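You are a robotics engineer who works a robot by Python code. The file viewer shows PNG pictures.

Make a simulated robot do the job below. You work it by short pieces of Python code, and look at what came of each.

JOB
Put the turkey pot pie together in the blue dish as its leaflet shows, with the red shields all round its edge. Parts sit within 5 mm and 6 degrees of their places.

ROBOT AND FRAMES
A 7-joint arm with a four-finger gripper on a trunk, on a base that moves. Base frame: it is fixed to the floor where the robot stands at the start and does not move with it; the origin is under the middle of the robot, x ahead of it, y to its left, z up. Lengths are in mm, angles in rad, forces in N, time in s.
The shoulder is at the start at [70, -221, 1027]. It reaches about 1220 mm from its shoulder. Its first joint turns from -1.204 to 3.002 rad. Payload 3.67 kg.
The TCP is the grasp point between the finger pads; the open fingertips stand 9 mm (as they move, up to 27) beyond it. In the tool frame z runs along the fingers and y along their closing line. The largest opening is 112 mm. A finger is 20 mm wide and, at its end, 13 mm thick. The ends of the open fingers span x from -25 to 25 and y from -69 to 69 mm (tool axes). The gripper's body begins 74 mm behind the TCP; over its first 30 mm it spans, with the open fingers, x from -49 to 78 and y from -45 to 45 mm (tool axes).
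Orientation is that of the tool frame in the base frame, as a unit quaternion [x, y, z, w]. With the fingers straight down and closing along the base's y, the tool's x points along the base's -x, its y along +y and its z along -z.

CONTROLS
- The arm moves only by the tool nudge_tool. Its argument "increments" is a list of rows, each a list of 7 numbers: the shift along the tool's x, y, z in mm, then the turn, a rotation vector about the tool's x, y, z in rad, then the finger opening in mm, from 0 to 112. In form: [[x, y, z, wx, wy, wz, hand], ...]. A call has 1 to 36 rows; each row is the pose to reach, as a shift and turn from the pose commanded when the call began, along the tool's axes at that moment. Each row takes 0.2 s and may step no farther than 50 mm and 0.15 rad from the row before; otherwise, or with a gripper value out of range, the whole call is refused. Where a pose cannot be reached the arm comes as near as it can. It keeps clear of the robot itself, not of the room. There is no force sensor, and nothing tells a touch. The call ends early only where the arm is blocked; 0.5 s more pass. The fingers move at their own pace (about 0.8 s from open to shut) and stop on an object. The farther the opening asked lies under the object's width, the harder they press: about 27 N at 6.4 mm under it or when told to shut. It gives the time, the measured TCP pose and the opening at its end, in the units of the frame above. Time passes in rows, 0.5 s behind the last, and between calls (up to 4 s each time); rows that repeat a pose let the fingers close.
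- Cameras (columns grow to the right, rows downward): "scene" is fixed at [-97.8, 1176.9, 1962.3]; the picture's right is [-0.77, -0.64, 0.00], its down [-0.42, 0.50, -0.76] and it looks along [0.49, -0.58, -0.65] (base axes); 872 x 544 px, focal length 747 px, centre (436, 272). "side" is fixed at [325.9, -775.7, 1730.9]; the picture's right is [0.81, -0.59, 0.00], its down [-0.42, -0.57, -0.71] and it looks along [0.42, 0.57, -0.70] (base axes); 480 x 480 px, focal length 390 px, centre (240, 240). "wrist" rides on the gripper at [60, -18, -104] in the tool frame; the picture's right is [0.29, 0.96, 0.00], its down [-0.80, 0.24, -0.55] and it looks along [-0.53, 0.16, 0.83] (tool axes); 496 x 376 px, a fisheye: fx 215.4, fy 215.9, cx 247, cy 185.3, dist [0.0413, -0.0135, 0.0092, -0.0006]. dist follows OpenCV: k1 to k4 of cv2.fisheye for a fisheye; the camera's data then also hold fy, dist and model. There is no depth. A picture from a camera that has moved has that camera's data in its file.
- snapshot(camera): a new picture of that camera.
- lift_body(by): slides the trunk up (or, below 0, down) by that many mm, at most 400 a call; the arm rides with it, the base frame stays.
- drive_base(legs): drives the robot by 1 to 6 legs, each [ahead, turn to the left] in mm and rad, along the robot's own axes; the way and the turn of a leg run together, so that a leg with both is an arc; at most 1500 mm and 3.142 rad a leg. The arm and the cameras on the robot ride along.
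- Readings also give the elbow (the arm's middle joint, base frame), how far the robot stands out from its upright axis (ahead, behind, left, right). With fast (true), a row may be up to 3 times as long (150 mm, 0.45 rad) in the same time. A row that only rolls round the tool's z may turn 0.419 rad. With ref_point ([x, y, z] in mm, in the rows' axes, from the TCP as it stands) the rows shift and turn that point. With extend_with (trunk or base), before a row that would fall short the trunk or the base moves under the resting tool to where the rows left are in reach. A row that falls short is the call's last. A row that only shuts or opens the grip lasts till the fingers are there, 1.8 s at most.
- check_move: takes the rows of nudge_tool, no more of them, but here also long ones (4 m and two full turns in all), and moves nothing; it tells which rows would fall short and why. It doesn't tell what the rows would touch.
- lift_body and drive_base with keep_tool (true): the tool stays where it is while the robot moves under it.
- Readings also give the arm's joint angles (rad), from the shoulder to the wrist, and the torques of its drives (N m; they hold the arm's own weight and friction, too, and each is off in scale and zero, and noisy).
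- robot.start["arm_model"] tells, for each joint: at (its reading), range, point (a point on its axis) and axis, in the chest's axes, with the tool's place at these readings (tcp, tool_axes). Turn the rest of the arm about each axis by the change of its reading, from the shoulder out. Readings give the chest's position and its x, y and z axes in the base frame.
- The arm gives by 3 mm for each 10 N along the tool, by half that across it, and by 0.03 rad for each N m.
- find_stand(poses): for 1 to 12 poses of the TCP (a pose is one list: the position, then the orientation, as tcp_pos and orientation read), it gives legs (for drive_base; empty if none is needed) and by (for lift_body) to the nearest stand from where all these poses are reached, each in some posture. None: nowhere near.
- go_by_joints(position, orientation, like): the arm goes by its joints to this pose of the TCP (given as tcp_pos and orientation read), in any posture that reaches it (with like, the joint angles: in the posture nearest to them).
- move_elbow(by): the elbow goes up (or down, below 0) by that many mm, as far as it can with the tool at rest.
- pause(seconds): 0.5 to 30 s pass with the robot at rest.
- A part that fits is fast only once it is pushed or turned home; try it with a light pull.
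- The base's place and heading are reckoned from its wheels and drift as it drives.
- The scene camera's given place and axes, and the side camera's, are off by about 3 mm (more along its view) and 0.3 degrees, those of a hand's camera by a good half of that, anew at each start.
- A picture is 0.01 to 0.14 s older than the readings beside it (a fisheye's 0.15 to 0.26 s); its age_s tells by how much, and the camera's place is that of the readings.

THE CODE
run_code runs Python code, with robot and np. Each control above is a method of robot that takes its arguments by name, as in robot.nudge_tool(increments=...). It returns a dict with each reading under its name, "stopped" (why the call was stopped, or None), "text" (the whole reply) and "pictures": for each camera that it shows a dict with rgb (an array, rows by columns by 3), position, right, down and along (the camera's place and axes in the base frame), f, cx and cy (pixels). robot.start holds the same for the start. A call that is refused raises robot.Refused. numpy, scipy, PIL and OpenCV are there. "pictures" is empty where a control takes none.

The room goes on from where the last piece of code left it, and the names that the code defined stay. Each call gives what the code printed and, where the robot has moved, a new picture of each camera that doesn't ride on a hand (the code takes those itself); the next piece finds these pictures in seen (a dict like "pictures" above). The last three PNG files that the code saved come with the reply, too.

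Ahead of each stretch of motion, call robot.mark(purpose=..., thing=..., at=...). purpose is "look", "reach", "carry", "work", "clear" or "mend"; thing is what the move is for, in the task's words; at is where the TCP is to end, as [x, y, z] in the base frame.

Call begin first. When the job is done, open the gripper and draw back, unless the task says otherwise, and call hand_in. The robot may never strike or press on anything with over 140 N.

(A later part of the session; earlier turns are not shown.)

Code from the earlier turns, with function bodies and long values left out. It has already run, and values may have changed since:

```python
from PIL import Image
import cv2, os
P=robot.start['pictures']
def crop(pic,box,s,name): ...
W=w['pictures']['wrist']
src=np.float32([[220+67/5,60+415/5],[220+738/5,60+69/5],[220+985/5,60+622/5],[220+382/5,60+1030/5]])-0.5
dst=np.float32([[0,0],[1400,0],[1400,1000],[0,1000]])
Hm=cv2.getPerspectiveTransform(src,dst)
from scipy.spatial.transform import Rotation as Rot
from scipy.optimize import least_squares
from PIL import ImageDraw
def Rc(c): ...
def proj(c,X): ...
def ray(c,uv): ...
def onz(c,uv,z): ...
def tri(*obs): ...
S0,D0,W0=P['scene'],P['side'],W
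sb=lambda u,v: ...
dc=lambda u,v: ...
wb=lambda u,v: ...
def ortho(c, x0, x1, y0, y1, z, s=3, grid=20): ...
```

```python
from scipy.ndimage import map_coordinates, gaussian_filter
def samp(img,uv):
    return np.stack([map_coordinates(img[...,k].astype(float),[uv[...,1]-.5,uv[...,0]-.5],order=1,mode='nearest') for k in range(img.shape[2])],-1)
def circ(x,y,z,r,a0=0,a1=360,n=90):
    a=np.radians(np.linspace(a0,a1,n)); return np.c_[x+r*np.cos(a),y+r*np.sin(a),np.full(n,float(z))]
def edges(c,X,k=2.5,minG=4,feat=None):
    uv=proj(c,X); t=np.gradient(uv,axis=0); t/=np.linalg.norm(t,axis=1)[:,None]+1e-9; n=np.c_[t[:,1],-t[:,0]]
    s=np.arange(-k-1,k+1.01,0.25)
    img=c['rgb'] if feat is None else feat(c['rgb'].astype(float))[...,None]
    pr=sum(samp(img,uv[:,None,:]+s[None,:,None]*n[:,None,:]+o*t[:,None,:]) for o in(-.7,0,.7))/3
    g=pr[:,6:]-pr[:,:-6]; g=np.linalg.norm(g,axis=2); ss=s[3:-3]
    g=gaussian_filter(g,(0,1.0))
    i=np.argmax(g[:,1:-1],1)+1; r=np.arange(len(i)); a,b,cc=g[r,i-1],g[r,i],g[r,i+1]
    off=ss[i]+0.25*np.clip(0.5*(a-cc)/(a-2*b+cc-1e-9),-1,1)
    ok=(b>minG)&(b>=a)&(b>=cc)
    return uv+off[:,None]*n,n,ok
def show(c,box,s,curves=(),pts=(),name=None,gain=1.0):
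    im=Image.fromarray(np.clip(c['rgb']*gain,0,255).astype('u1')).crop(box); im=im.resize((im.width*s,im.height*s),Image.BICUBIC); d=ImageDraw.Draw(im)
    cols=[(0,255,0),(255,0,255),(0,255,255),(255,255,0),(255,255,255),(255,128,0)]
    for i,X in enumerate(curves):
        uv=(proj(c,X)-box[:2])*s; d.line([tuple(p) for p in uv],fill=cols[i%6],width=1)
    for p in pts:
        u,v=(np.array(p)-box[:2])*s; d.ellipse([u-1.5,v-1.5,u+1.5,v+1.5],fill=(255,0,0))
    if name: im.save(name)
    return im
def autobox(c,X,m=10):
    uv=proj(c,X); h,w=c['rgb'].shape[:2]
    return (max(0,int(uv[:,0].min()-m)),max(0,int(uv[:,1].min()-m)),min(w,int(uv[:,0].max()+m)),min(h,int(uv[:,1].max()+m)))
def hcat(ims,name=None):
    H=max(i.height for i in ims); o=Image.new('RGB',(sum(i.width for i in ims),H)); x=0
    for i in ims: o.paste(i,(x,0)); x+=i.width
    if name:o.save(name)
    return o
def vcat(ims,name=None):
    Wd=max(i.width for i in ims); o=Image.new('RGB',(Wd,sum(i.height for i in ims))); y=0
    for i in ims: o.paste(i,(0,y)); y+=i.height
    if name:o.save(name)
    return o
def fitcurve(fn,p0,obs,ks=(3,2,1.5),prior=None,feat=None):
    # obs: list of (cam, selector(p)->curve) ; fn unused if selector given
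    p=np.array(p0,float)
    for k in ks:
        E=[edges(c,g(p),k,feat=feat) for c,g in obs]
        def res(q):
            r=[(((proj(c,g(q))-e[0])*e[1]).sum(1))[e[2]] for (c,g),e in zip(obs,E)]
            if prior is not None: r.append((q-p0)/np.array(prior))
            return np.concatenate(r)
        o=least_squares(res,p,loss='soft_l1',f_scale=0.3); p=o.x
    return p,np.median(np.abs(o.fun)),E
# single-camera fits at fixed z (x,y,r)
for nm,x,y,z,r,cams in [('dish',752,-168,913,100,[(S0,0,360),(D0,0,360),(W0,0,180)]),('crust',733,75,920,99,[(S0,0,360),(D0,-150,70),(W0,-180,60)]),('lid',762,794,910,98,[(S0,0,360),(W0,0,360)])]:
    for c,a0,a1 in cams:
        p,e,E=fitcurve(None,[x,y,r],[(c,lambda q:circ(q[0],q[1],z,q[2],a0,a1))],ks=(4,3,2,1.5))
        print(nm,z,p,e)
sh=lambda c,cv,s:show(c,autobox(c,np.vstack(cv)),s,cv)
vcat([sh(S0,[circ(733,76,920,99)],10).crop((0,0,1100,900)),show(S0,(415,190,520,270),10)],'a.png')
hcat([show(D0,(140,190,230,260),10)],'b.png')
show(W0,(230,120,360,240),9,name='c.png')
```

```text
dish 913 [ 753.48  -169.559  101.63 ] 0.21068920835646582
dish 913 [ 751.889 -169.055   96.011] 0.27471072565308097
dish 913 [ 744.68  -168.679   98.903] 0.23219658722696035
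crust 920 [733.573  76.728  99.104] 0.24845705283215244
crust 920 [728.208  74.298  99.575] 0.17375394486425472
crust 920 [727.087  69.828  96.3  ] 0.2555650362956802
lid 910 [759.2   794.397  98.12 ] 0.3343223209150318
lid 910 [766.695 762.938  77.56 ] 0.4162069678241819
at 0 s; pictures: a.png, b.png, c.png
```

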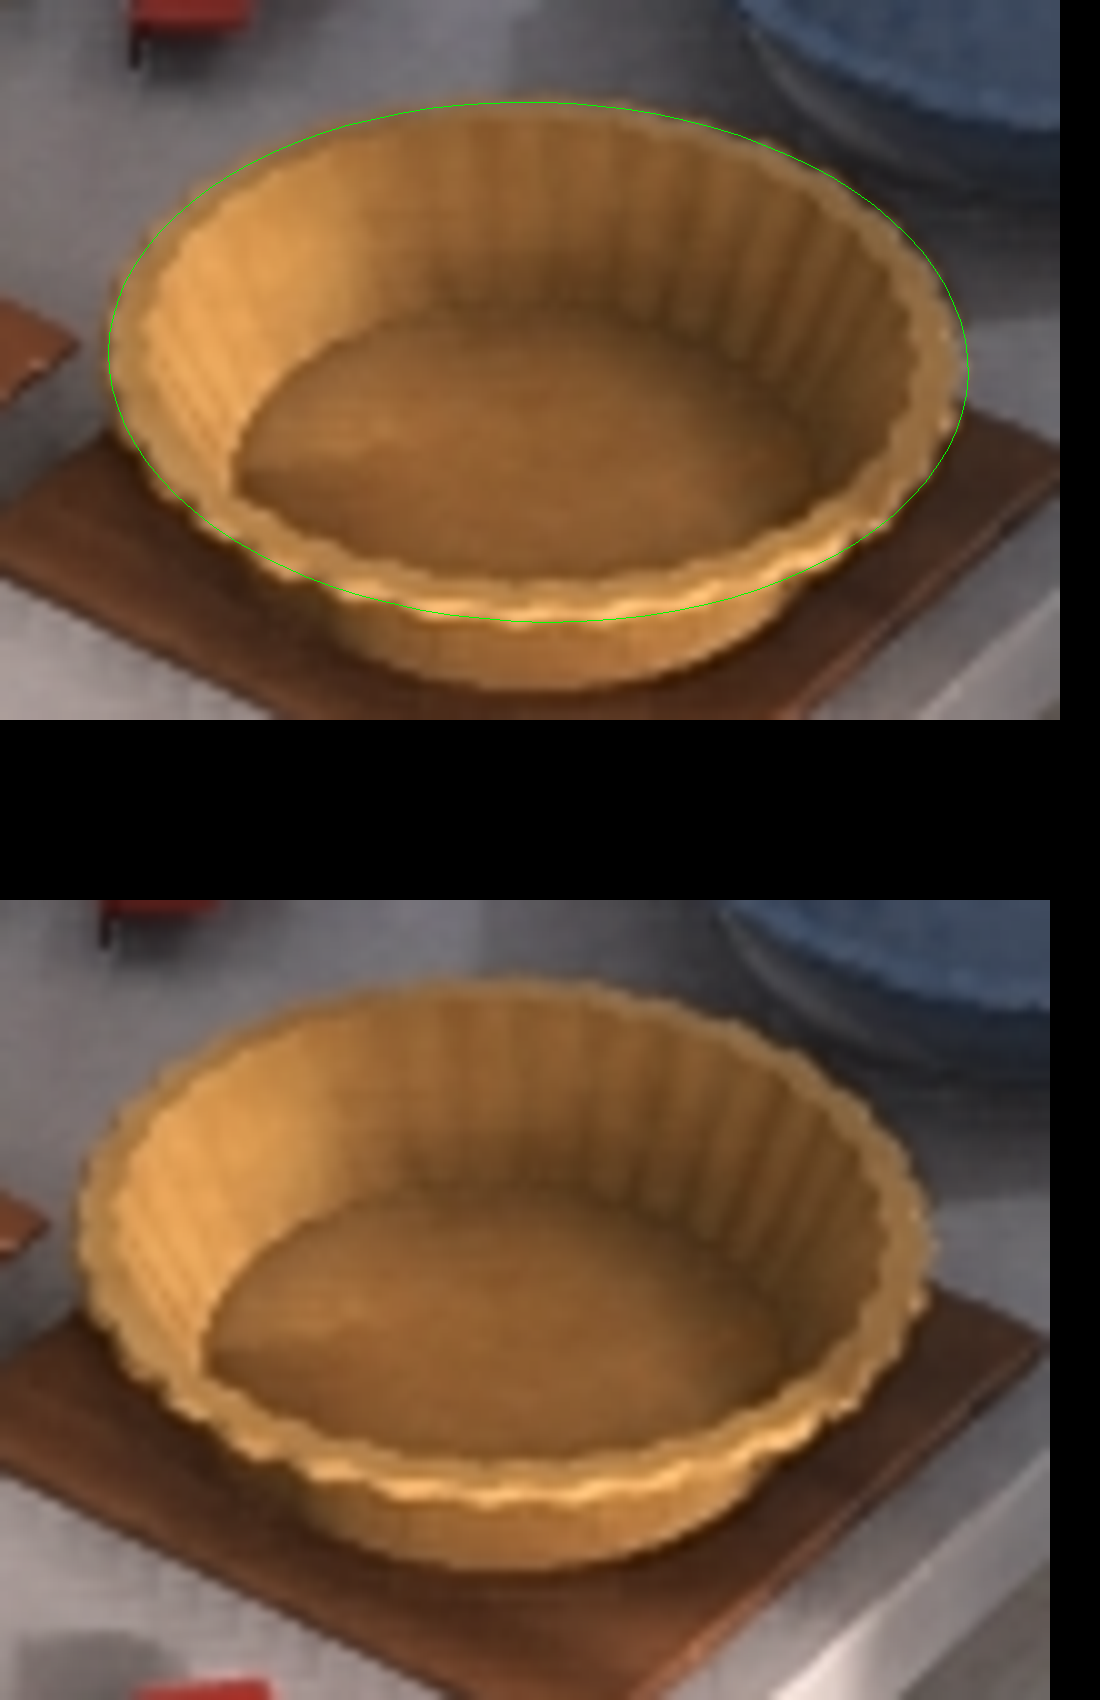

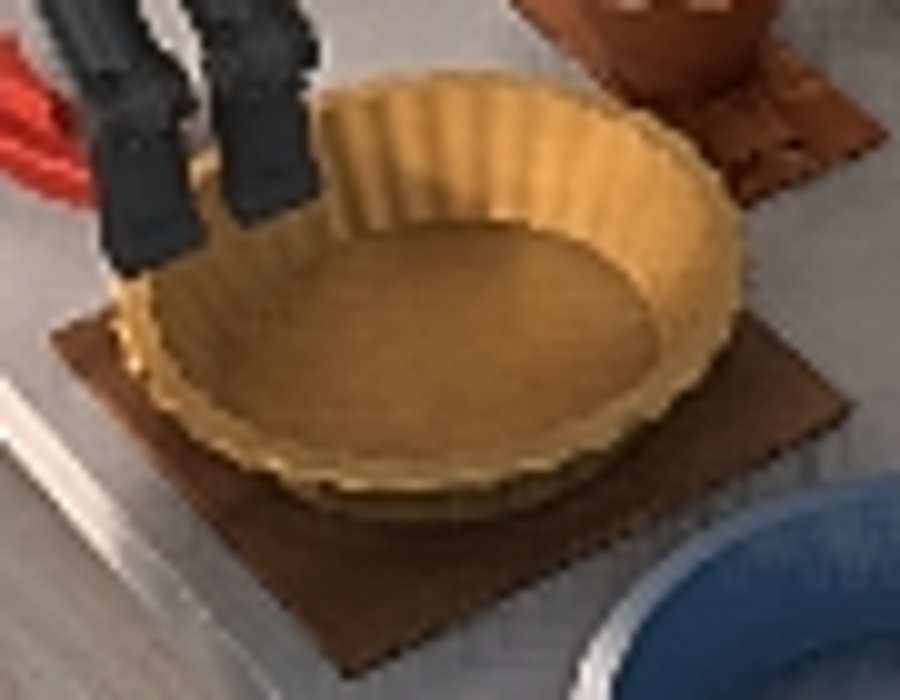

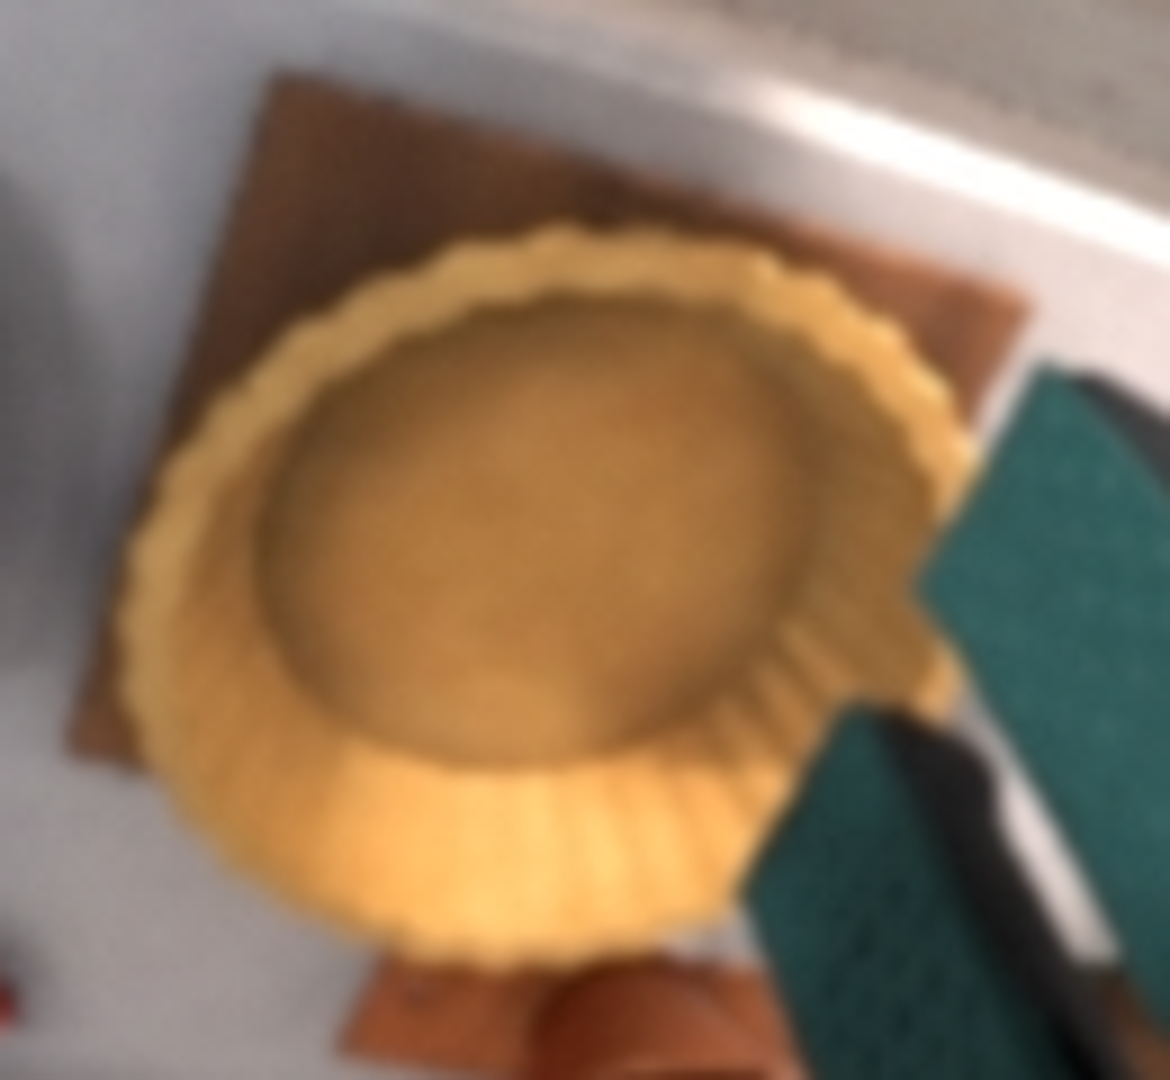

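```python
import copy
S0['kind']='S';D0['kind']='D';W0['kind']='W0'
PAR={'cS':np.zeros(6),'cD':np.zeros(6),'cW':np.zeros(6),'base0':np.zeros(3)}
PRI={'cS':(np.zeros(6),np.array([3,3,5,.005,.005,.005])),'cD':(np.zeros(6),np.array([3,3,5,.005,.005,.005])),'cW':(np.zeros(6),np.array([1.8,1.8,2.5,.003,.003,.003])),'base0':(np.zeros(3),np.array([.01,.01,1e-5]))}
def cc(c,par=None):
    par=PAR if par is None else par
    k=c['kind']; q=par['c'+k[0]]; R=Rc(c); u,_,vt=np.linalg.svd(R); R=u@vt
    pos=c['position']+q[:3]@R; R=Rot.from_rotvec(q[3:]).as_matrix()@R
    for key in ([ 'base0'] if k=='W0' else [])+([c['base']] if 'base' in c else []):
        b=par[key]; Z=Rot.from_rotvec([0,0,b[2]]).as_matrix(); o=np.array([750,-168,0.]); pos=Z@(pos-o)+o+[b[0],b[1],0]; R=R@Z.T
    if 'jit' in c:
        q=par[c['jit']]; pos=pos+q[:3]@R; R=Rot.from_rotvec(q[3:]).as_matrix()@R
    o=dict(c); o.update(position=pos,right=R[0],down=R[1],along=R[2]); return o
OBS=[]  # (name,cam,fn(par)->pts,uv,normal|None,weight)
def addpt(name,obs,sig=0.5):
    if name not in PAR: PAR[name]=tri(*[(cc(c),np.array(uv)) for c,uv in obs])[0]
    for c,uv in obs: OBS.append((name,c,(lambda p,n=name:p[n][None]),np.array(uv,float)[None],None,1/sig))
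def addcurve(name,c,fn,k=2,sig=0.4,neff=10,feat=None,minG=4,mask=None):
    e,n,ok=edges(cc(c),fn(PAR),k,feat=feat,minG=minG)
    if mask is not None: ok&=mask(e)
    OBS[:]=[o for o in OBS if not(o[0]==name and o[1] is c)]
    if ok.sum()>2: OBS.append((name,c,(lambda p,ok=ok:fn(p)[ok]),e[ok],n[ok],np.sqrt(min(1,neff/ok.sum()))/sig))
    return e[ok]
def resid(o,par,cache=None):
    if cache is None: c=cc(o[1],par)
    else:
        if id(o[1]) not in cache: cache[id(o[1])]=cc(o[1],par)
        c=cache[id(o[1])]
    d=proj(c,o[2](par))-o[3]
    return d.ravel() if o[4] is None else (d*o[4]).sum(1)
def solve(keys=None,names=None,verbose=False):
    keys=list(PAR) if keys is None else keys
    obs=[o for o in OBS if names is None or o[0] in names]
    sz=[len(PAR[k]) for k in keys]; x0=np.concatenate([PAR[k] for k in keys])
    def unp(x):
        p=dict(PAR); i=0
        for k,s in zip(keys,sz): p[k]=x[i:i+s]; i+=s
        return p
    def f(x):
        p=unp(x); ca={}; r=[]
        for o in obs:
            d=resid(o,p,ca); d=np.sign(d)*np.sqrt(2*0.25*(np.sqrt(1+d*d/0.25)-1)); r.append(d*o[5])
        r+=[(p[k]-PRI[k][0])/PRI[k][1] for k in keys if k in PRI]
        r.append((x-x0)*1e-3)
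        return np.concatenate(r)
    o=least_squares(f,x0,x_scale='jac',max_nfev=25); PAR.update({k:v.copy() for k,v in unp(o.x).items()})
    C=np.linalg.pinv(o.jac.T@o.jac); sd=unp(np.sqrt(np.diag(C)))
    if verbose:
        for ob in obs: print(ob[0],ob[1]['kind'],len(ob[3]),np.round(np.sqrt(np.mean(resid(ob,PAR)**2)),2),end=' | ')
        print()
    return sd
d6=lambda u,v:np.array([215+u/6,230+v/6]); w9=lambda u,v:np.array([230+u/9,120+v/9]); d10=lambda u,v:np.array([140+u/10,190+v/10])
addpt('A',[(S0,sb(562,402)),(D0,d6(507,275))])
addpt('B',[(S0,sb(955,556)),(D0,d6(90,549)),(W0,wb(243,193))],.7)
addpt('C',[(S0,sb(1153,381)),(D0,d6(435,936)),(W0,wb(93,177))],.7)
addpt('birdtip',[(S0,sb(438,165)),(D0,d6(785,92))],.8)
addpt('cb1',[(S0,sb(650,820)),(D0,d10(345,678)),(W0,w9(277,70))])
addpt('cb2',[(S0,sb(418,1023)),(D0,d10(48,332)),(W0,w9(1030,295))])
addpt('cb3',[(D0,d10(855,405)),(W0,w9(65,750))])
addpt('knob',[(S0,sb(171,385)),(D0,dc(524,487))])
addpt('leafL',[(S0,sb(132,578)),(D0,dc(393,463))],.8)
addpt('leafTR',[(S0,[220+738/5,60+69/5]),(D0,dc(516,215))],.8)
addpt('leafTL',[(S0,[220+67/5,60+415/5]),(D0,dc(276,78))],.8)
s4=lambda u,v:np.array([100+u/4,300+v/4]); d7=lambda u,v:np.array([30+u/7,50+v/7]); w8=lambda u,v:np.array([400+u/8,170+v/8])
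addpt('dknob',[(S0,s4(966,316)),(D0,d7(455,781)),(W0,w8(376,226))],.7)
addpt('nut1',[(S0,s4(619,566)),(D0,d7(378,646)),(W0,w8(503,333))],.8)
addpt('nut2',[(S0,s4(503,665)),(W0,w8(553,352))],.8)
addpt('ball',[(S0,s4(1035,179)),(W0,w8(157,248))],.6)
addpt('pin1',[(S0,s4(154,619)),(W0,w8(592,591))],.6)
addpt('pin2',[(S0,s4(246,698)),(W0,w8(667,503))],.6)
addpt('lidc',[(S0,s4(412,435)),(W0,w8(406,550))],.7)
addpt('fpl',[(S0,sb(148,763)),(D0,d10(888,132)),(W0,w9(340,1048))],.7)
sd=solve(verbose=True)
for k in PAR: print(k,PAR[k],sd[k])
```

```text
A S 1 0.2 | A D 1 0.21 | B S 1 0.43 | B D 1 0.22 | B W0 1 0.09 | C S 1 0.37 | C D 1 0.33 | C W0 1 0.12 | birdtip S 1 0.38 | birdtip D 1 0.4 | cb1 S 1 0.1 | cb1 D 1 0.44 | cb1 W0 1 0.15 | cb2 S 1 0.07 | cb2 D 1 0.3 | cb2 W0 1 0.21 | cb3 D 1 0.19 | cb3 W0 1 0.14 | knob S 1 0.14 | knob D 1 0.18 | leafL S 1 0.41 | leafL D 1 1.19 | leafTR S 1 0.12 | leafTR D 1 0.15 | leafTL S 1 0.26 | leafTL D 1 1.14 | dknob S 1 0.16 | dknob D 1 0.19 | dknob W0 1 0.14 | nut1 S 1 0.1 | nut1 D 1 0.14 | nut1 W0 1 0.09 | nut2 S 1 0.07 | nut2 W0 1 0.18 | ball S 1 0.01 | ball W0 1 0.01 | pin1 S 1 0.0 | pin1 W0 1 0.0 | pin2 S 1 0.03 | pin2 W0 1 0.07 | lidc S 1 0.06 | lidc W0 1 0.15 | fpl S 1 12.29 | fpl D 1 2.8 | fpl W0 1 0.7 | 
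cS [ 0.374  1.102 -0.719  0.004 -0.001 -0.001] [2.804 2.814 4.689 0.002 0.002 0.003]
cD [ 1.156  0.908  3.713  0.004 -0.002  0.002] [2.659 2.677 3.995 0.003 0.003 0.003]
cW [ 0.015  0.378 -1.393  0.     0.    -0.001] [1.686 1.68  2.36  0.003 0.003 0.002]
base0 [-0. -0. -0.] [0.01 0.01 0.  ]
A [ 893.525 -297.81   864.907] [3.228 2.776 3.805]
B [ 645.146 -304.966  865.835] [2.563 2.585 3.645]
C [ 652.037 -522.696  864.999] [2.707 3.02  3.852]
birdtip [1015.924 -340.101  950.291] [4.085 3.418 4.396]
cb1 [641.444 -22.528 864.831] [2.376 2.216 3.234]
cb2 [636.162 164.422 866.092] [2.399 2.451 2.999]
cb3 [829.918 -17.402 864.941] [3.702 2.676 4.663]
knob [1049.287 -150.823  882.663] [3.576 2.889 3.787]
leafL [969.385 -23.831 860.22 ] [4.04  3.812 4.872]
leafTR [1118.843  -22.099 1123.997] [3.879 3.376 3.536]
leafTL [1111.311  396.237 1125.995] [4.363 3.648 4.064]
dknob [634.319 576.711 883.213] [2.868 3.101 3.411]
nut1 [658.982 768.474 867.462] [3.295 3.412 3.955]
nut2 [657.837 833.507 866.63 ] [3.683 3.63  4.514]
ball [682.155 482.229 867.299] [2.843 3.023 3.323]
pin1 [739.79  931.745 932.767] [3.737 3.652 4.171]
pin2 [679.483 929.644 932.027] [3.584 3.614 4.153]
lidc [768.955 791.088 892.426] [3.682 3.533 4.146]
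fpl [896.563  80.964 880.322] [7.982 4.412 7.623]
at 0 s; pictures: none, as the robot has not moved
```

```python
def drop(*names):
    OBS[:]=[o for o in OBS if o[0] not in names]
    for n in names: PAR.pop(n,None)
drop('fpl','leafL','leafTL')
solve()
PAR['crust']=np.array([734,73,911,99.,90,869,70,865,73]) # x,y,ztop,Rout,Rin,zfloor,rfloor,zbot,rbot
PAR['dish']=np.array([753,-170,904,101.,92,864,75])
PAR['lid']=np.array([769,791,893,99.,16])
cr=lambda j,k,a0,a1,dz=0:(lambda p:circ(p['crust'][0],p['crust'][1],p['crust'][j]+dz,p['crust'][k],a0,a1,60))
di=lambda j,k,a0,a1,dz=0:(lambda p:circ(p['dish'][0],p['dish'][1],p['dish'][j]+dz,p['dish'][k],a0,a1,60))
li=lambda j,k,a0,a1,dz=0:(lambda p:circ(p['lid'][0],p['lid'][1],p['lid'][j]+dz,p['lid'][k],a0,a1,60))
def ov(c,fns,s,m=8):
    cv=[f(PAR) for f in fns]; k=cc(c); return show(k,autobox(k,np.vstack(cv),m),s,cv)
F=[cr(2,3,0,360),cr(2,4,0,360),cr(5,6,0,360),cr(7,8,0,360)]
hcat([ov(S0,F,6),ov(D0,F,7),ov(W0,F,5)],'a.png')
F=[di(2,3,0,360),di(2,4,0,360),di(5,6,0,360)]
hcat([ov(S0,F,6),ov(D0,F,7),ov(W0,F,5)],'b.png')
F=[li(2,3,0,360),li(2,4,0,360)]
hcat([ov(S0,F,5),ov(D0,F,7),ov(W0,F,7)],'c.png')
```

```text
at 0 s; pictures: a.png, b.png, c.png
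```

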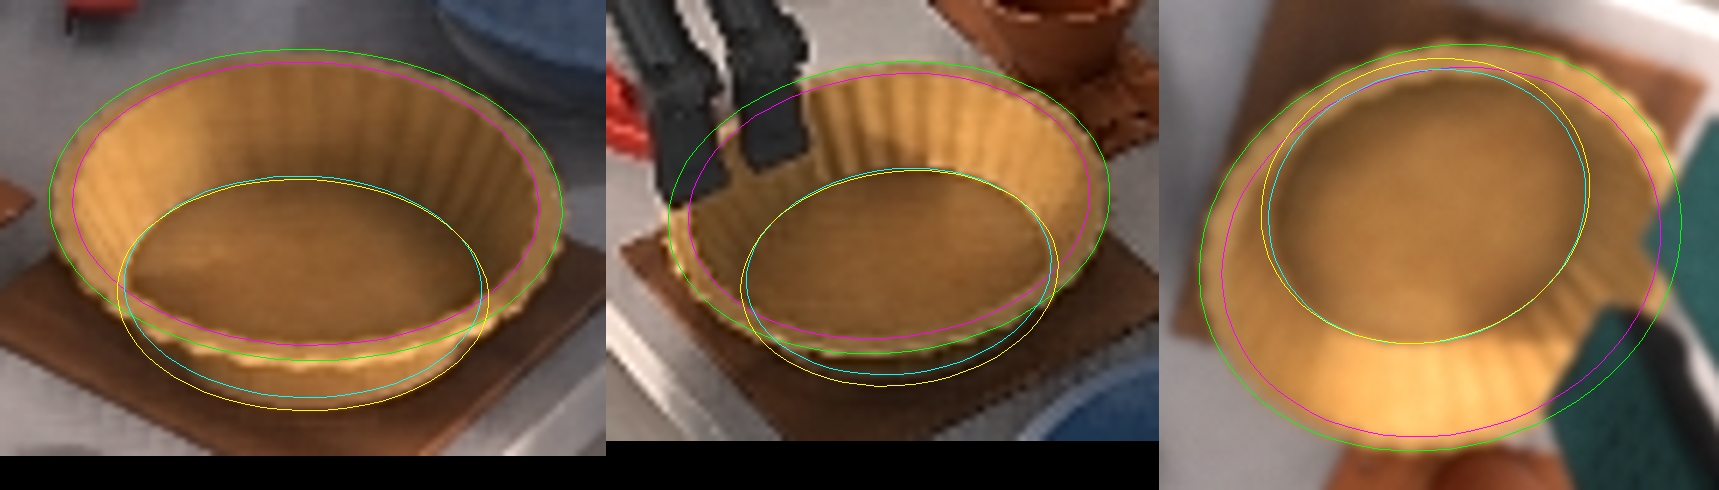

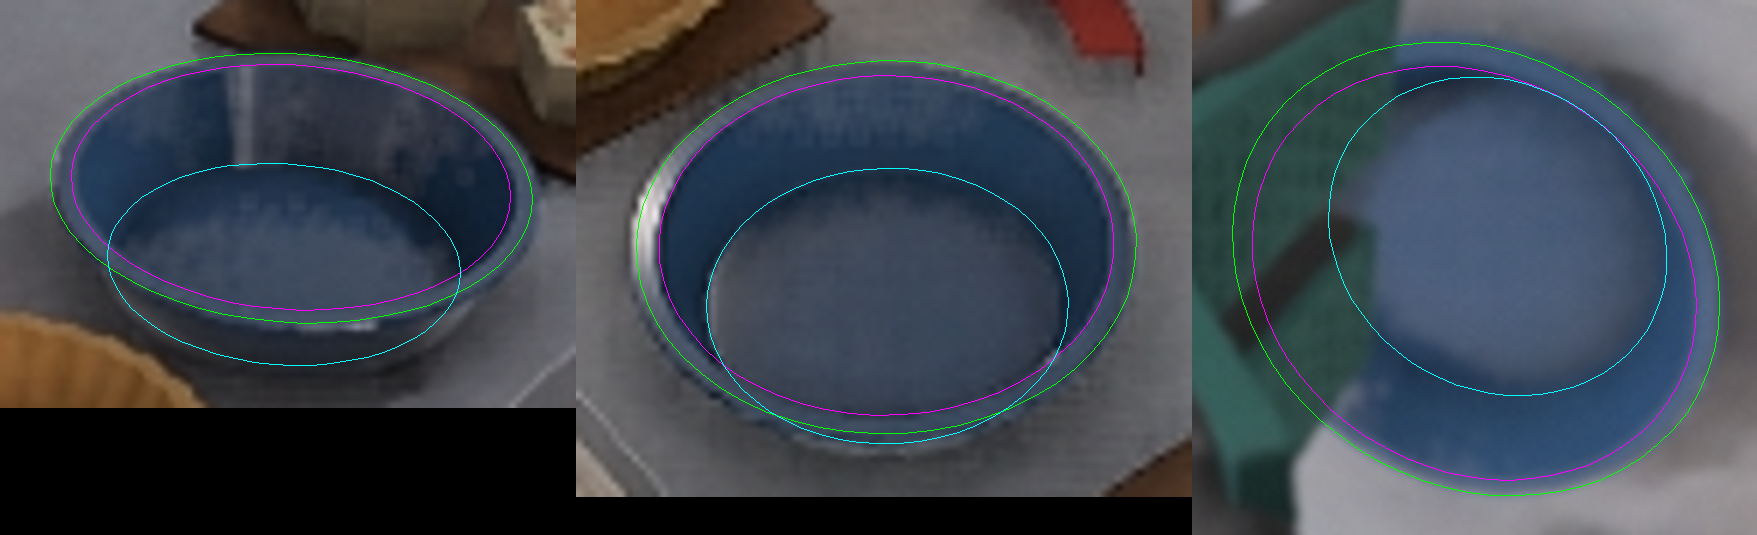

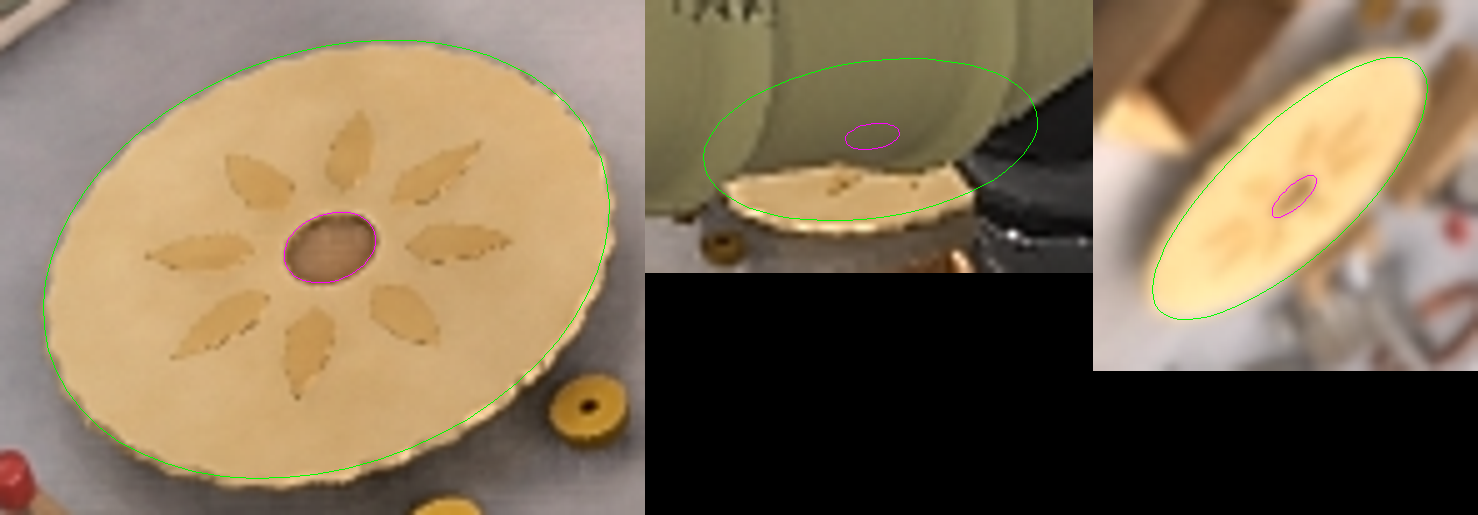

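```python
AM=robot.start['arm_model']; Q0=np.array(AM['at']); RNG=np.array(AM['range']); JP=np.array(AM['point']); JA=np.array(AM['axis']); JA/=np.linalg.norm(JA,axis=1)[:,None]
T0=np.array(AM['tcp']); R0=Rot.from_matrix(np.array(AM['tool_axes']).T).as_matrix()
def fk(q,full=False):
    R=np.eye(3); t=np.zeros(3); pts=[];axs=[]
    for i in range(7):
        pts.append(R@JP[i]+t); axs.append(R@JA[i])
        Ri=Rot.from_rotvec(JA[i]*(q[i]-Q0[i])).as_matrix(); t=t+R@(JP[i]-Ri@JP[i]); R=R@Ri
    return (R@T0+t,R@R0,np.array(pts),np.array(axs)) if full else (R@T0+t,R@R0)
def ik(p,R,q,n=60):
    q=np.array(q,float)
    for it in range(n):
        t,Rt,pts,ax=fk(q,True); e=np.r_[p-t,300*Rot.from_matrix(R@Rt.T).as_rotvec()]
        if np.linalg.norm(e)<0.2: break
        J=np.r_[np.cross(ax,t-pts).T,300*ax.T]
        act=np.ones(7)
        for _ in range(2):
            Ja=J*act; dq=Ja.T@np.linalg.solve(Ja@Ja.T+100*np.eye(6),e)
            act=act*~(((q>=RNG[:,1]-1e-6)&(dq>0))|((q<=RNG[:,0]+1e-6)&(dq<0)))
        q=np.clip(q+dq/max(1,np.abs(dq).max()/0.3),RNG[:,0],RNG[:,1])
    return q,np.linalg.norm(e)
def Rz(a): return Rot.from_euler('z',a,degrees=True).as_matrix()
def Rx(a): return Rot.from_euler('x',a,degrees=True).as_matrix()
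def Ry(a): return Rot.from_euler('y',a,degrees=True).as_matrix()
DOWN=np.diag([-1.,1,-1])
def vert(yaw): return Rz(yaw)@DOWN
def horiz(psi,pitch,cam_left=True):
    z=np.array([1.,0,0]); x=np.array([0,1. if cam_left else -1.,0]); return Rz(psi)@Ry(pitch)@np.c_[x,np.cross(z,x),z]
def tochest(p,R,st,zc=1027):
    Z=Rz(-np.degrees(st[2])); return Z@(np.array(p,float)-[st[0],st[1],zc]),Z@R
keys={'crust':([733,170,910],Rx(-40)@DOWN),'crustput':([753,-75,935],Rx(-40)@DOWN),'bird':([1016,-340,930],vert(0)),'dish':([753,-170,940],vert(0)),
 'fill':([715,-480,910],vert(45)),'farsh':([1140,-470,900],vert(-20)),'farshup':([1140,-470,1000],vert(-20)),'sh5':([675,260,900],vert(0)),
 'lid0':([665,791,892],horiz(0,8)),'lid20':([672,755,892],horiz(20,12)),'lid35':([684,731,892],horiz(35,15)),
 'put0':([648,-170,930],horiz(0,0)),'put-30':([662,-118,930],horiz(-30,0)),'put-60':([700,-79,930],horiz(-60,0)),'put-90':([753,-65,930],horiz(-90,0))}
rng=np.random.default_rng(0)
def best(p,R,n=6):
    out=[]
    for i in range(n):
        q0=Q0.copy() if i==0 else np.array([rng.uniform(0.3,2.8),rng.uniform(0,1.5),rng.uniform(-1.5,1.5),1.5,rng.uniform(-1.5,1.5),rng.uniform(-1,1),rng.uniform(-2,2)])
        q,e=ik(p,R,q0)
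        if e<0.5: out.append((np.minimum(q-RNG[:,0],RNG[:,1]-q).min(),q))
    return max(out,key=lambda a:a[0]) if out else None
print(fk(Q0,True)[2])
for st in [(0,0,0),(120,36,0.6),(170,40,0.45),(190,58,0.6)]:
    print(st)
    for k,(p,R) in keys.items():
        pc,Rr=tochest(p,R,st); wd=np.linalg.norm(pc-Rr[:,2]*221.5-JP[1]); b=best(pc,Rr)
        print('  ',k,int(wd),None if b is None else (round(b[0],2),b[1].round(2)))
def quat(R): return Rot.from_matrix(R).as_quat()
print(robot.find_stand(poses=[list(map(float,np.r_[keys[k][0],quat(keys[k][1])])) for k in ['crust','crustput','bird','dish','fill','farsh','farshup','sh5','lid20','put-60']])['text'])
```

```text
[[  69.9 -135.9    0.1]
 [  69.9 -221.2    0.2]
 [  97.5 -252.   150.6]
 [ 194.1 -306.9  499.1]
 [ 329.7 -230.3  472.9]
 [ 582.1  -65.1  348.2]
 [ 582.1  -65.2  293.2]]
(0, 0, 0)
   crust 852 (np.float64(0.19), array([ 2.07, -0.21,  0.97,  1.26,  2.05,  1.8 , -1.97]))
   crustput 745 (np.float64(0.37), array([ 2.38, -0.04,  0.55,  1.61,  2.19,  1.42, -2.19]))
   bird 961 (np.float64(0.65), array([ 2.03,  0.26,  0.36,  0.72, -0.45, -1.36,  0.04]))
   dish 698 (np.float64(0.48), array([ 1.96,  0.74,  1.3 ,  1.75,  1.85,  1.52, -2.18]))
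   fill 702 (np.float64(0.35), array([ 2.61,  0.78,  0.21,  1.74, -0.91, -1.09, -0.48]))
   farsh 1102 None
   farshup 1115 None
   sh5 778 (np.float64(0.45), array([ 1.82,  0.05,  1.46,  1.51,  1.83,  1.49, -1.7 ]))
   lid0 1084 None
   lid20 990 None
   lid35 941 None
   put0 373 None
   put-30 464 (np.float64(0.02), array([2.21, 0.19, 0.69, 2.33, 0.73, 1.99, 1.07]))
   put-60 625 (np.float64(0.01), array([ 2.22, -0.08,  0.66,  1.94,  1.36,  1.99,  1.15]))
   put-90 786 (np.float64(0.02), array([ 2.21, -0.39,  0.33,  1.49, -1.19, -1.91, -2.16]))
(120, 36, 0.6)
   crust 603 (np.float64(0.28), array([ 2.6 , -0.05,  0.18,  2.  ,  2.58,  1.21, -1.99]))
   crustput 489 (np.float64(0.17), array([ 2.79,  0.06, -0.23,  2.27, -0.78, -0.97,  0.96]))
   bird 760 (np.float64(0.38), array([ 2.59,  0.42, -0.89,  1.57,  0.24, -0.93, -0.5 ]))
   dish 474 (np.float64(0.21), array([ 2.75, -0.09, -0.9 ,  2.31,  0.55, -0.73, -0.68]))
   fill 565 (np.float64(0.3), array([ 2.66,  0.32, -1.43,  2.09, -2.51,  0.78,  1.05]))
   farsh 917 (np.float64(0.72), array([ 2.12,  0.6 , -1.14,  0.98,  0.75, -1.29, -0.4 ]))
   farshup 933 (np.float64(0.61), array([ 2.36,  0.64, -1.01,  0.9 ,  0.39, -1.35, -0.24]))
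   sh5 531 (np.float64(0.34), array([ 2.26,  0.73,  0.97,  2.17,  1.94,  1.23, -1.32]))
   lid0 915 (np.float64(0.07), array([ 1.42, -0.33,  1.55,  0.99,  0.03,  1.91,  0.11]))
   lid20 810 (np.float64(0.27), array([ 1.47, -0.09,  1.51,  1.41,  0.14,  1.73,  0.11]))
   lid35 748 (np.float64(0.28), array([ 0.86, -0.13,  2.23,  1.6 , -0.43,  1.41, -0.67]))
   put0 169 None
   put-30 217 None
   put-60 374 None
   put-90 530 (np.float64(0.29), array([ 2.39, -0.11, -0.15,  2.17, -0.98, -1.54, -1.86]))
(170, 40, 0.45)
   crust 600 (np.float64(0.16), array([ 2.65, -0.24,  0.3 ,  2.01, -0.43, -1.17,  1.1 ]))
   crustput 473 (np.float64(0.16), array([ 2.81, -0.06, -0.05,  2.31, -0.71, -0.95,  0.96]))
   bird 729 (np.float64(0.35), array([ 1.83, -0.05, -1.54,  1.66, -1.83,  1.54,  1.99]))
   dish 446 (np.float64(0.15), array([-0.68,  1.51, -2.09,  2.37,  1.81,  1.86, -1.9 ]))
   fill 532 (np.float64(0.02), array([ 1.94,  2.16,  1.63,  2.17, -1.53, -1.99, -0.33]))
   farsh 884 (np.float64(0.52), array([ 2.45,  0.67, -0.56,  1.13, -0.07, -1.09, -0.01]))
   farshup 900 (np.float64(0.68), array([ 2.28,  0.42, -1.01,  1.06,  0.54, -1.31, -0.33]))
   sh5 528 (np.float64(0.33), array([ 2.57,  0.26,  0.67,  2.18,  2.35,  0.79, -1.58]))
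   lid0 932 None
   lid20 826 (np.float64(0.1), array([ 1.53, -0.31,  1.43,  1.35,  0.22,  1.73,  0.17]))
   lid35 762 (np.float64(0.14), array([ 1.92, -0.26,  1.09,  1.56,  0.58,  1.34,  0.5 ]))
   put0 143 None
   put-30 210 None
   put-60 368 None
   put-90 520 (np.float64(0.08), array([ 2.43, -0.32, -0.03,  2.2 , -0.89, -1.49, -1.9 ]))
(190, 58, 0.6)
   crust 539 (np.float64(0.19), array([ 2.71, -0.21,  0.14,  2.15, -0.39, -1.08,  1.07]))
   crustput 417 (np.float64(0.08), array([ 2.86,  0.97,  0.28,  2.43,  1.91,  1.81, -1.59]))
   bird 703 (np.float64(0.34), array([ 2.63,  0.35, -1.01,  1.73,  0.34, -0.87, -0.65]))
   dish 412 (np.float64(0.07), array([ 0.98,  2.09,  2.34,  2.44,  1.93,  1.51, -2.09]))
   fill 532 (np.float64(0.05), array([ 1.81,  2.42,  1.76,  2.17, -1.52, -1.96, -0.45]))
   farsh 863 (np.float64(0.29), array([ 2.68,  0.79, -0.8 ,  1.21, -0.14, -1.05, -0.04]))
   farshup 880 (np.float64(0.67), array([ 2.29,  0.51, -1.29,  1.15,  0.71, -1.34, -0.5 ]))
   sh5 468 (np.float64(0.19), array([ 2.74,  0.28,  0.45,  2.32, -0.69, -0.68,  1.51]))
   lid0 885 (np.float64(0.0), array([ 1.7 , -0.4 ,  1.17,  1.12,  0.63,  1.96,  0.44]))
   lid20 777 (np.float64(0.18), array([ 1.12, -0.16,  1.86,  1.52, -0.35,  1.83, -0.26]))
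   lid35 710 (np.float64(0.37), array([ 1.03, -0.03,  1.96,  1.71, -0.27,  1.62, -0.42]))
   put0 139 None
   put-30 158 None
   put-60 309 None
   put-90 461 (np.float64(0.05), array([ 2.4 , -0.35, -0.23,  2.34, -0.85, -1.31, -1.91]))
legs: [[150.0, 0.0], [0.0, 0.524]]
by: 0.0
at 0 s; pictures: scene, side
```

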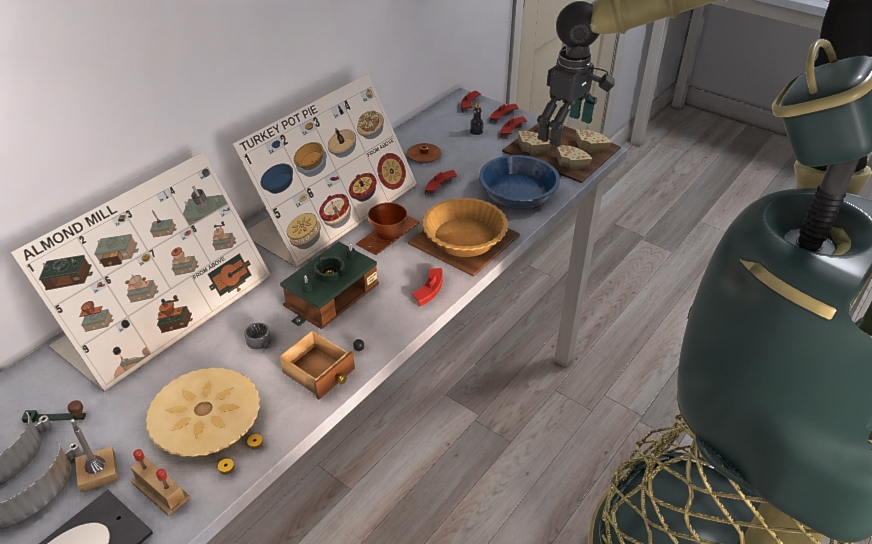

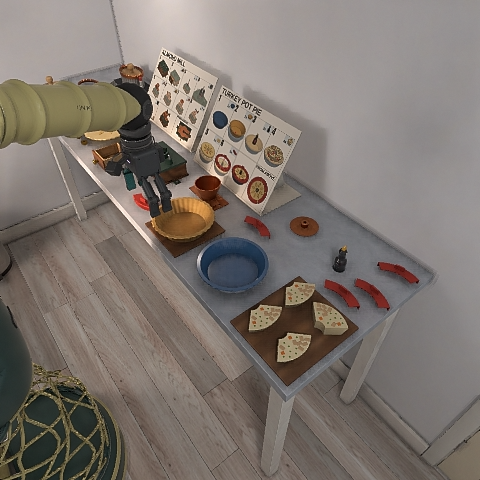

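```python
from scipy.spatial.transform import Slerp
ST={'p':np.array(robot.start['tcp_pos'],float),'R':Rot.from_quat(robot.start['orientation']).as_matrix(),'g':112.,'r':robot.start}
LOG=[]
def meas(r=None):
    r=ST['r'] if r is None else r
    return np.array(r['tcp_pos'],float),Rot.from_quat(r['orientation']).as_matrix()
def plan(wps,v=46,w=0.135,blend=0.45,ease=True,start=None):
    # wps: (p,R,g[,speedfactor]); corners are rounded
    s=start or (ST['p'],ST['R'],ST['g'])
    Ps=[np.array(s[0],float)];Rs=[s[1]];Gs=[s[2]];T=[0]
    for wp in wps:
        p=Ps[-1] if wp[0] is None else np.array(wp[0],float); R=Rs[-1] if wp[1] is None else wp[1]; g=Gs[-1] if wp[2] is None else wp[2]; f=wp[3] if len(wp)>3 else 1
        dt=max(np.linalg.norm(p-Ps[-1])/v/f,Rot.from_matrix(R@Rs[-1].T).magnitude()/w/f,abs(g-Gs[-1])/28/f,0.05)
        Ps.append(p);Rs.append(R);Gs.append(g);T.append(T[-1]+dt)
    T=np.array(T);Ps=np.array(Ps);sl=Slerp(T,Rot.from_matrix(Rs))
    def lin(t):
        t=np.clip(t,0,T[-1]); return np.array([np.interp(t,T,Ps[:,i]) for i in range(3)]),sl(t),np.interp(t,T,Gs)
    def mix(a,b,u): return a[0]+(b[0]-a[0])*u, Rot.from_rotvec((b[1]*a[1].inv()).as_rotvec()*u)*a[1], a[2]+(b[2]-a[2])*u
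    def at(t):
        for i in range(1,len(T)-1):
            h=min(blend*(T[i]-T[i-1]),blend*(T[i+1]-T[i]),1.5)
            if h>0 and abs(t-T[i])<h:
                u=(t-T[i]+h)/(2*h); m=lin(T[i]); return mix(mix(lin(T[i]-h),m,u),mix(m,lin(T[i]+h),u),u)
        return lin(t)
    n=int(np.ceil(T[-1]+(1.0 if ease and T[-1]>1.2 else 0)-1e-6)); wts=np.ones(n)
    if ease and n>=3: wts[0]=wts[-1]=0.5
    ts=np.cumsum(wts)/wts.sum()*T[-1]
    return [(a[0],a[1].as_matrix(),a[2]) for a in map(at,ts)]
def torows(tr):
    return [[float(x) for x in np.r_[ST['R'].T@(p-ST['p']),Rot.from_matrix(ST['R'].T@R).as_rotvec(),np.clip(g,0,112)]] for p,R,g in tr]
def report(r):
    p,R=meas(r)
    print('t',r['clock'],'stopped',r['stopped'],'tcp',p,'err',(p-ST['p']).round(1),Rot.from_matrix(R@ST['R'].T).as_rotvec(degrees=True).round(2),'gap',r['finger_gap'],'\n q',r['joint angles'],'tq',r['joint torques'],'elbow',r['elbow'],'chest',r['chest position'])
def run(tr,**kw):
    while tr:
        n=len(tr) if len(tr)<=36 else (len(tr)+1)//2 if len(tr)<=72 else 36
        part,tr=tr[:n],tr[n:]
        r=robot.nudge_tool(increments=torows(part),**kw); ST['r']=r; LOG.append(r)
        ST['p'],ST['R'],ST['g']=part[-1]
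        if r['stopped']:
            report(r); print(r['text']); ST['p'],ST['R']=meas(r); raise RuntimeError('stopped')
    report(r); return r
def go(*wps,**kw): return run(plan(wps,**kw))
def chk(*wps,**kw):
    tr=plan(wps,**kw); k=int(np.ceil(len(tr)/36)); tr2=tr[::-1][::k][::-1]
    print(len(tr),'rows:',robot.check_move(increments=torows(tr2))['text'])
def snap(name='wrist'):
    c=robot.snapshot(camera=name)['pictures'][name]; c['kind']={'wrist':'W','scene':'S','side':'D'}[name]
    c['tcp']=meas(); c['gap']=ST['r']['finger_gap']
    if name=='wrist' and ST.get('base'): c['base']=ST['base']
    return c
W0['tcp']=meas(); W0['gap']=111.9
def tool2w(c,X): return np.atleast_2d(X)@c['tcp'][1].T+c['tcp'][0]
def pads(gap,ext,L=40):
    return [np.array([[x0,y,ext-L],[x0,y,ext],[x1,y,ext],[x1,y,ext-L]],float) for y in(-gap/2,gap/2) for x0,x1 in((5,25),(-25,-5))]
def dens(X,n=8):
    X=np.array(X,float); return np.vstack([np.linspace(a,b,n,endpoint=False) for a,b in zip(X[:-1],X[1:])]+[X[-1:]])
show(cc(W0),(50,80,430,310),4,[tool2w(W0,dens(p)) for p in pads(112,9)],name='a.png',gain=1.4)
print(W0['tcp'][1].T@(W0['position']-W0['tcp'][0]))
```

```text
[  57.6  -17.3 -104.6]
at 0 s; pictures: a.png
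```

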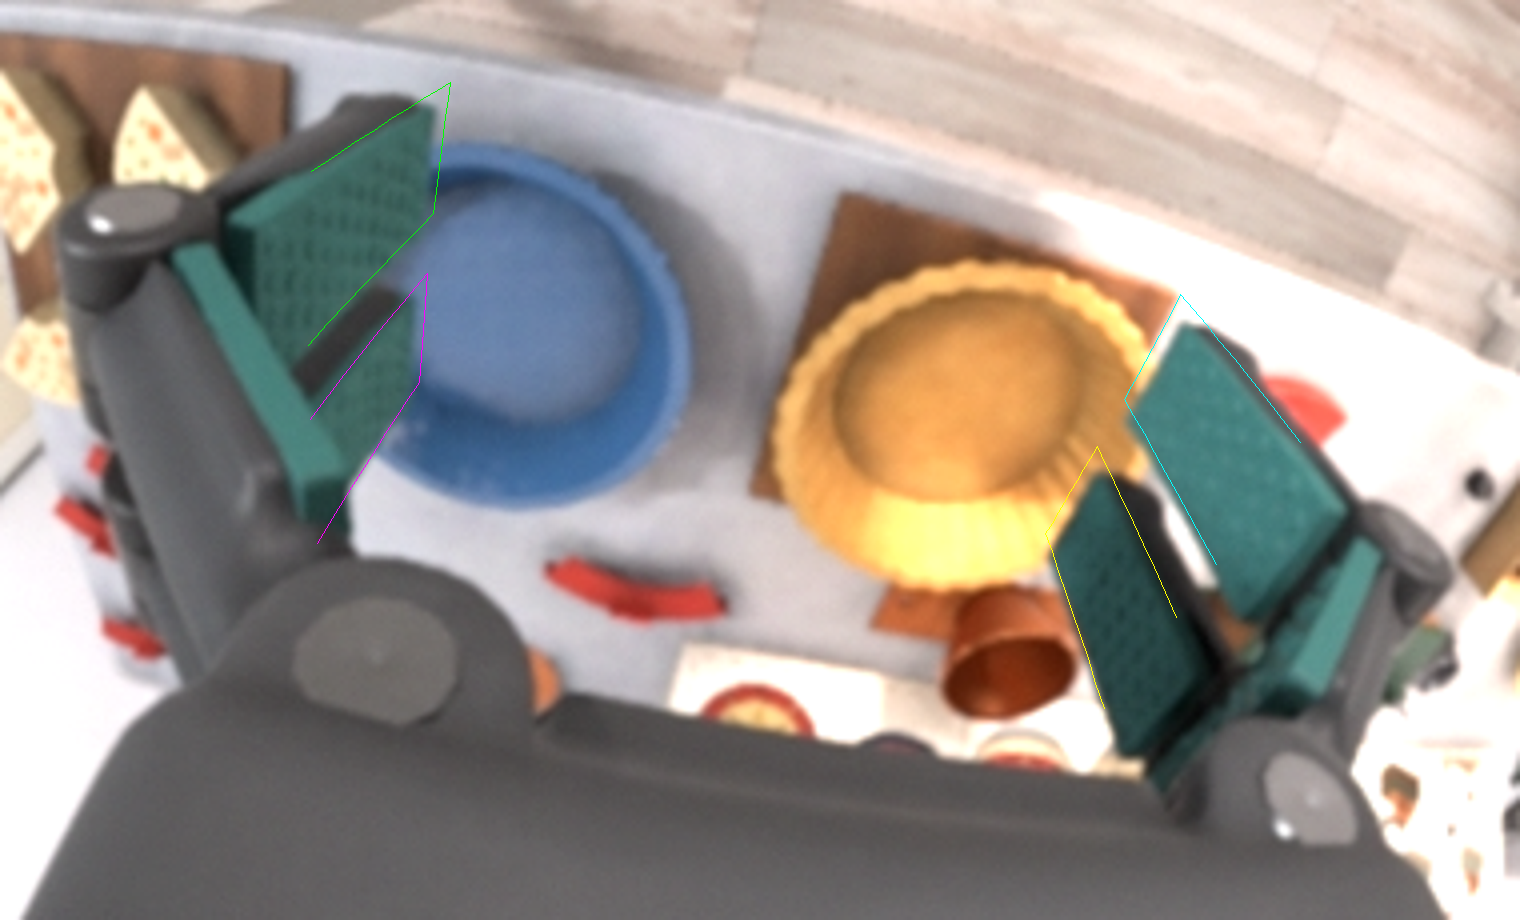

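```python
phi=48; Rcr=horiz(0,90-phi)
def crust_grasp(ext=27,L=17.5):
    x,y,zt,Ro=PAR['crust'][:4]; F=np.array([x-Ro,y,zt-4]); return F+6*Rcr[:,1]+(L-ext)*Rcr[:,2]
pre=crust_grasp()-60*Rcr[:,2]
print(pre)
chk((pre,Rcr,36))
```

```text
[587.366  73.    957.963]
14 rows: would fall short: row 13, 14 (row 13: joint 6, 7 at its end (1 is at the shoulder); short by 13.0 mm and 0.087 rad; another posture of the arm reaches the last pose; with extend_with the robot looks for a place from which the rows are in reach)
at 0 s; pictures: scene, side
```

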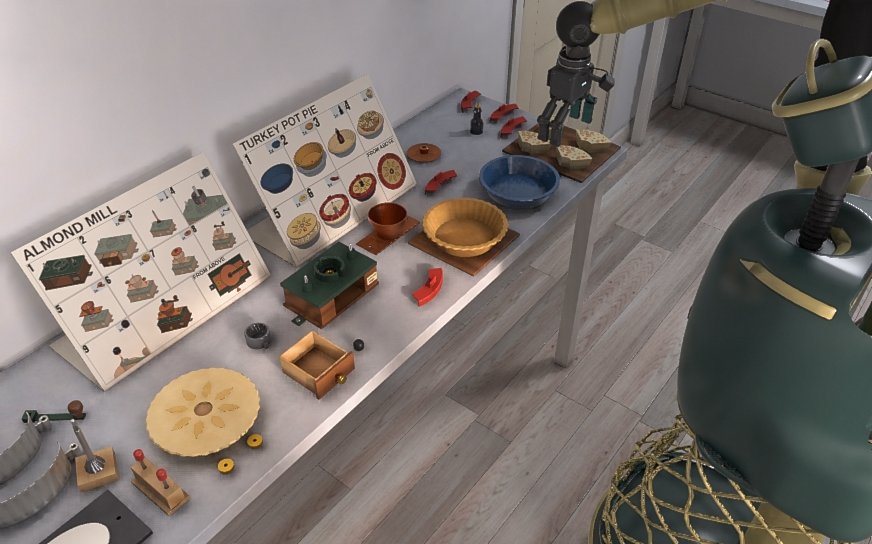

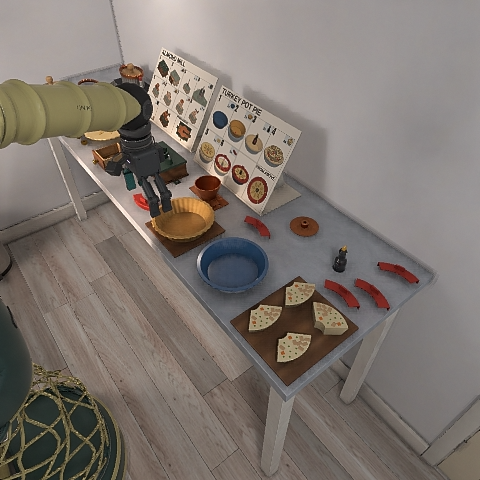

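```python
def crust_pose(c,psi,left,ext=27,L=17.5,phi=48):
    R=horiz(psi,90-phi,left); n=R[:,1]*(1 if left else -1)
    F=np.array([c[0],c[1],c[2]-4])-99*Rz(psi)[:,0]
    return F+6*n+(L-ext)*R[:,2],R
def simq(tr,q=None):
    q=np.array(ST['r']['joint angles'] if q is None else q); out=[]
    cp=np.array(ST['r']['chest position']); CA=np.array(ST['r']['chest axes']).T
    for p,R,g in tr:
        q,e=ik(CA.T@(p-cp),CA.T@R,q); out.append(np.r_[q,e])
    return np.array(out)
for psi,left in [(0,False),(-30,False),(-45,True),(-45,False),(-60,True),(-90,True),(30,False)]:
    g,R=crust_pose(PAR['crust'][:3],psi,left); d,_=crust_pose([753,-170,930],psi,left)
    w=[(g-60*R[:,2],R,36),(g,R,36),(g+[0,0,70],R,0),(d+[0,0,50],R,0),(d,R,0),(d-50*Rz(psi)[:,0],R,36)]
    print(psi,left,end=' '); chk(*w); s=simq(plan(w)); print('   ',s[-1].round(2),s[:,7].max().round(1),np.minimum(s[:,:7]-RNG[:,0],RNG[:,1]-s[:,:7]).min(0).round(2))
```

```text
0 False 25 rows: would fall short: row 25 (row 25: joint 4 at its end (1 is at the shoulder); short by 6.0 mm and 0.0 rad; the last pose is in reach with the trunk moved by -50.0 mm; with extend_with the robot looks for a place from which the rows are in reach)
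    [ 2.82  0.28  0.28  2.51 -2.46 -0.62  0.86  5.18] 5.2 [0.   0.13 1.93 0.   0.36 0.86 1.97]
-30 False 22 rows: every row is in reach
    [ 2.84 -0.2   0.43  2.33 -1.68 -0.64  0.96  0.  ] 0.1 [0.01 0.   1.82 0.18 1.17 0.85 2.05]
-45 True 30 rows: would fall short: row 14, 15, 16, 17, 18, 19, 20, 21, 22, 23, 24, 25, 26, 27, 28, 29, 30 (row 14: the arm would meet the robot's body; short by 17.0 mm and 0.14 rad; another posture of the arm reaches the last pose; with extend_with the robot looks for a place from which the rows are in reach)
    [ 2.92 -0.4   0.24  2.12 -0.43 -0.44  3.   92.42] 156.9 [0.   0.   1.92 0.39 2.03 0.88 0.  ]
-45 False 20 rows: every row is in reach
    [ 2.72 -0.17  0.53  2.16 -1.36 -0.9   0.86  0.  ] 0.0 [0.02 0.   1.79 0.36 1.46 0.85 2.14]
-60 True 32 rows: would fall short: row 15, 16, 17, 18, 19, 20, 21, 22, 23, 24, 25, 26, 27, 28, 29, 30, 31, 32 (row 15: the arm would meet the robot's body; short by 19.0 mm and 0.14 rad; another posture of the arm reaches the last pose; with extend_with the robot looks for a place from which the rows are in reach)
    [  2.82  -0.4    0.2    1.95  -0.3   -0.66   3.   124.23] 191.6 [0.   0.   1.95 0.48 2.17 0.87 0.  ]
-90 True 35 rows: would fall short: row 15, 16, 17, 18, 19, 20, 21, 22, 23, 24, 25, 26, 27, 28, 29, 30, 31, 32, 33, 34, 35 (row 15: the arm would meet the robot's body; short by 5.0 mm and 0.035 rad; another posture of the arm reaches the last pose; with extend_with the robot looks for a place from which the rows are in reach)
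    [  2.56  -0.4    0.01   1.57  -0.09  -1.07   3.   194.03] 278.1 [0.   0.   1.99 0.55 2.2  0.68 0.  ]
30 False 28 rows: every row is in reach
    [ 2.9   0.7   0.05  2.41 -2.73 -0.19  0.24  0.  ] 0.1 [0.   0.46 1.97 0.1  0.13 0.86 2.35]
at 0 s; pictures: scene, side
```

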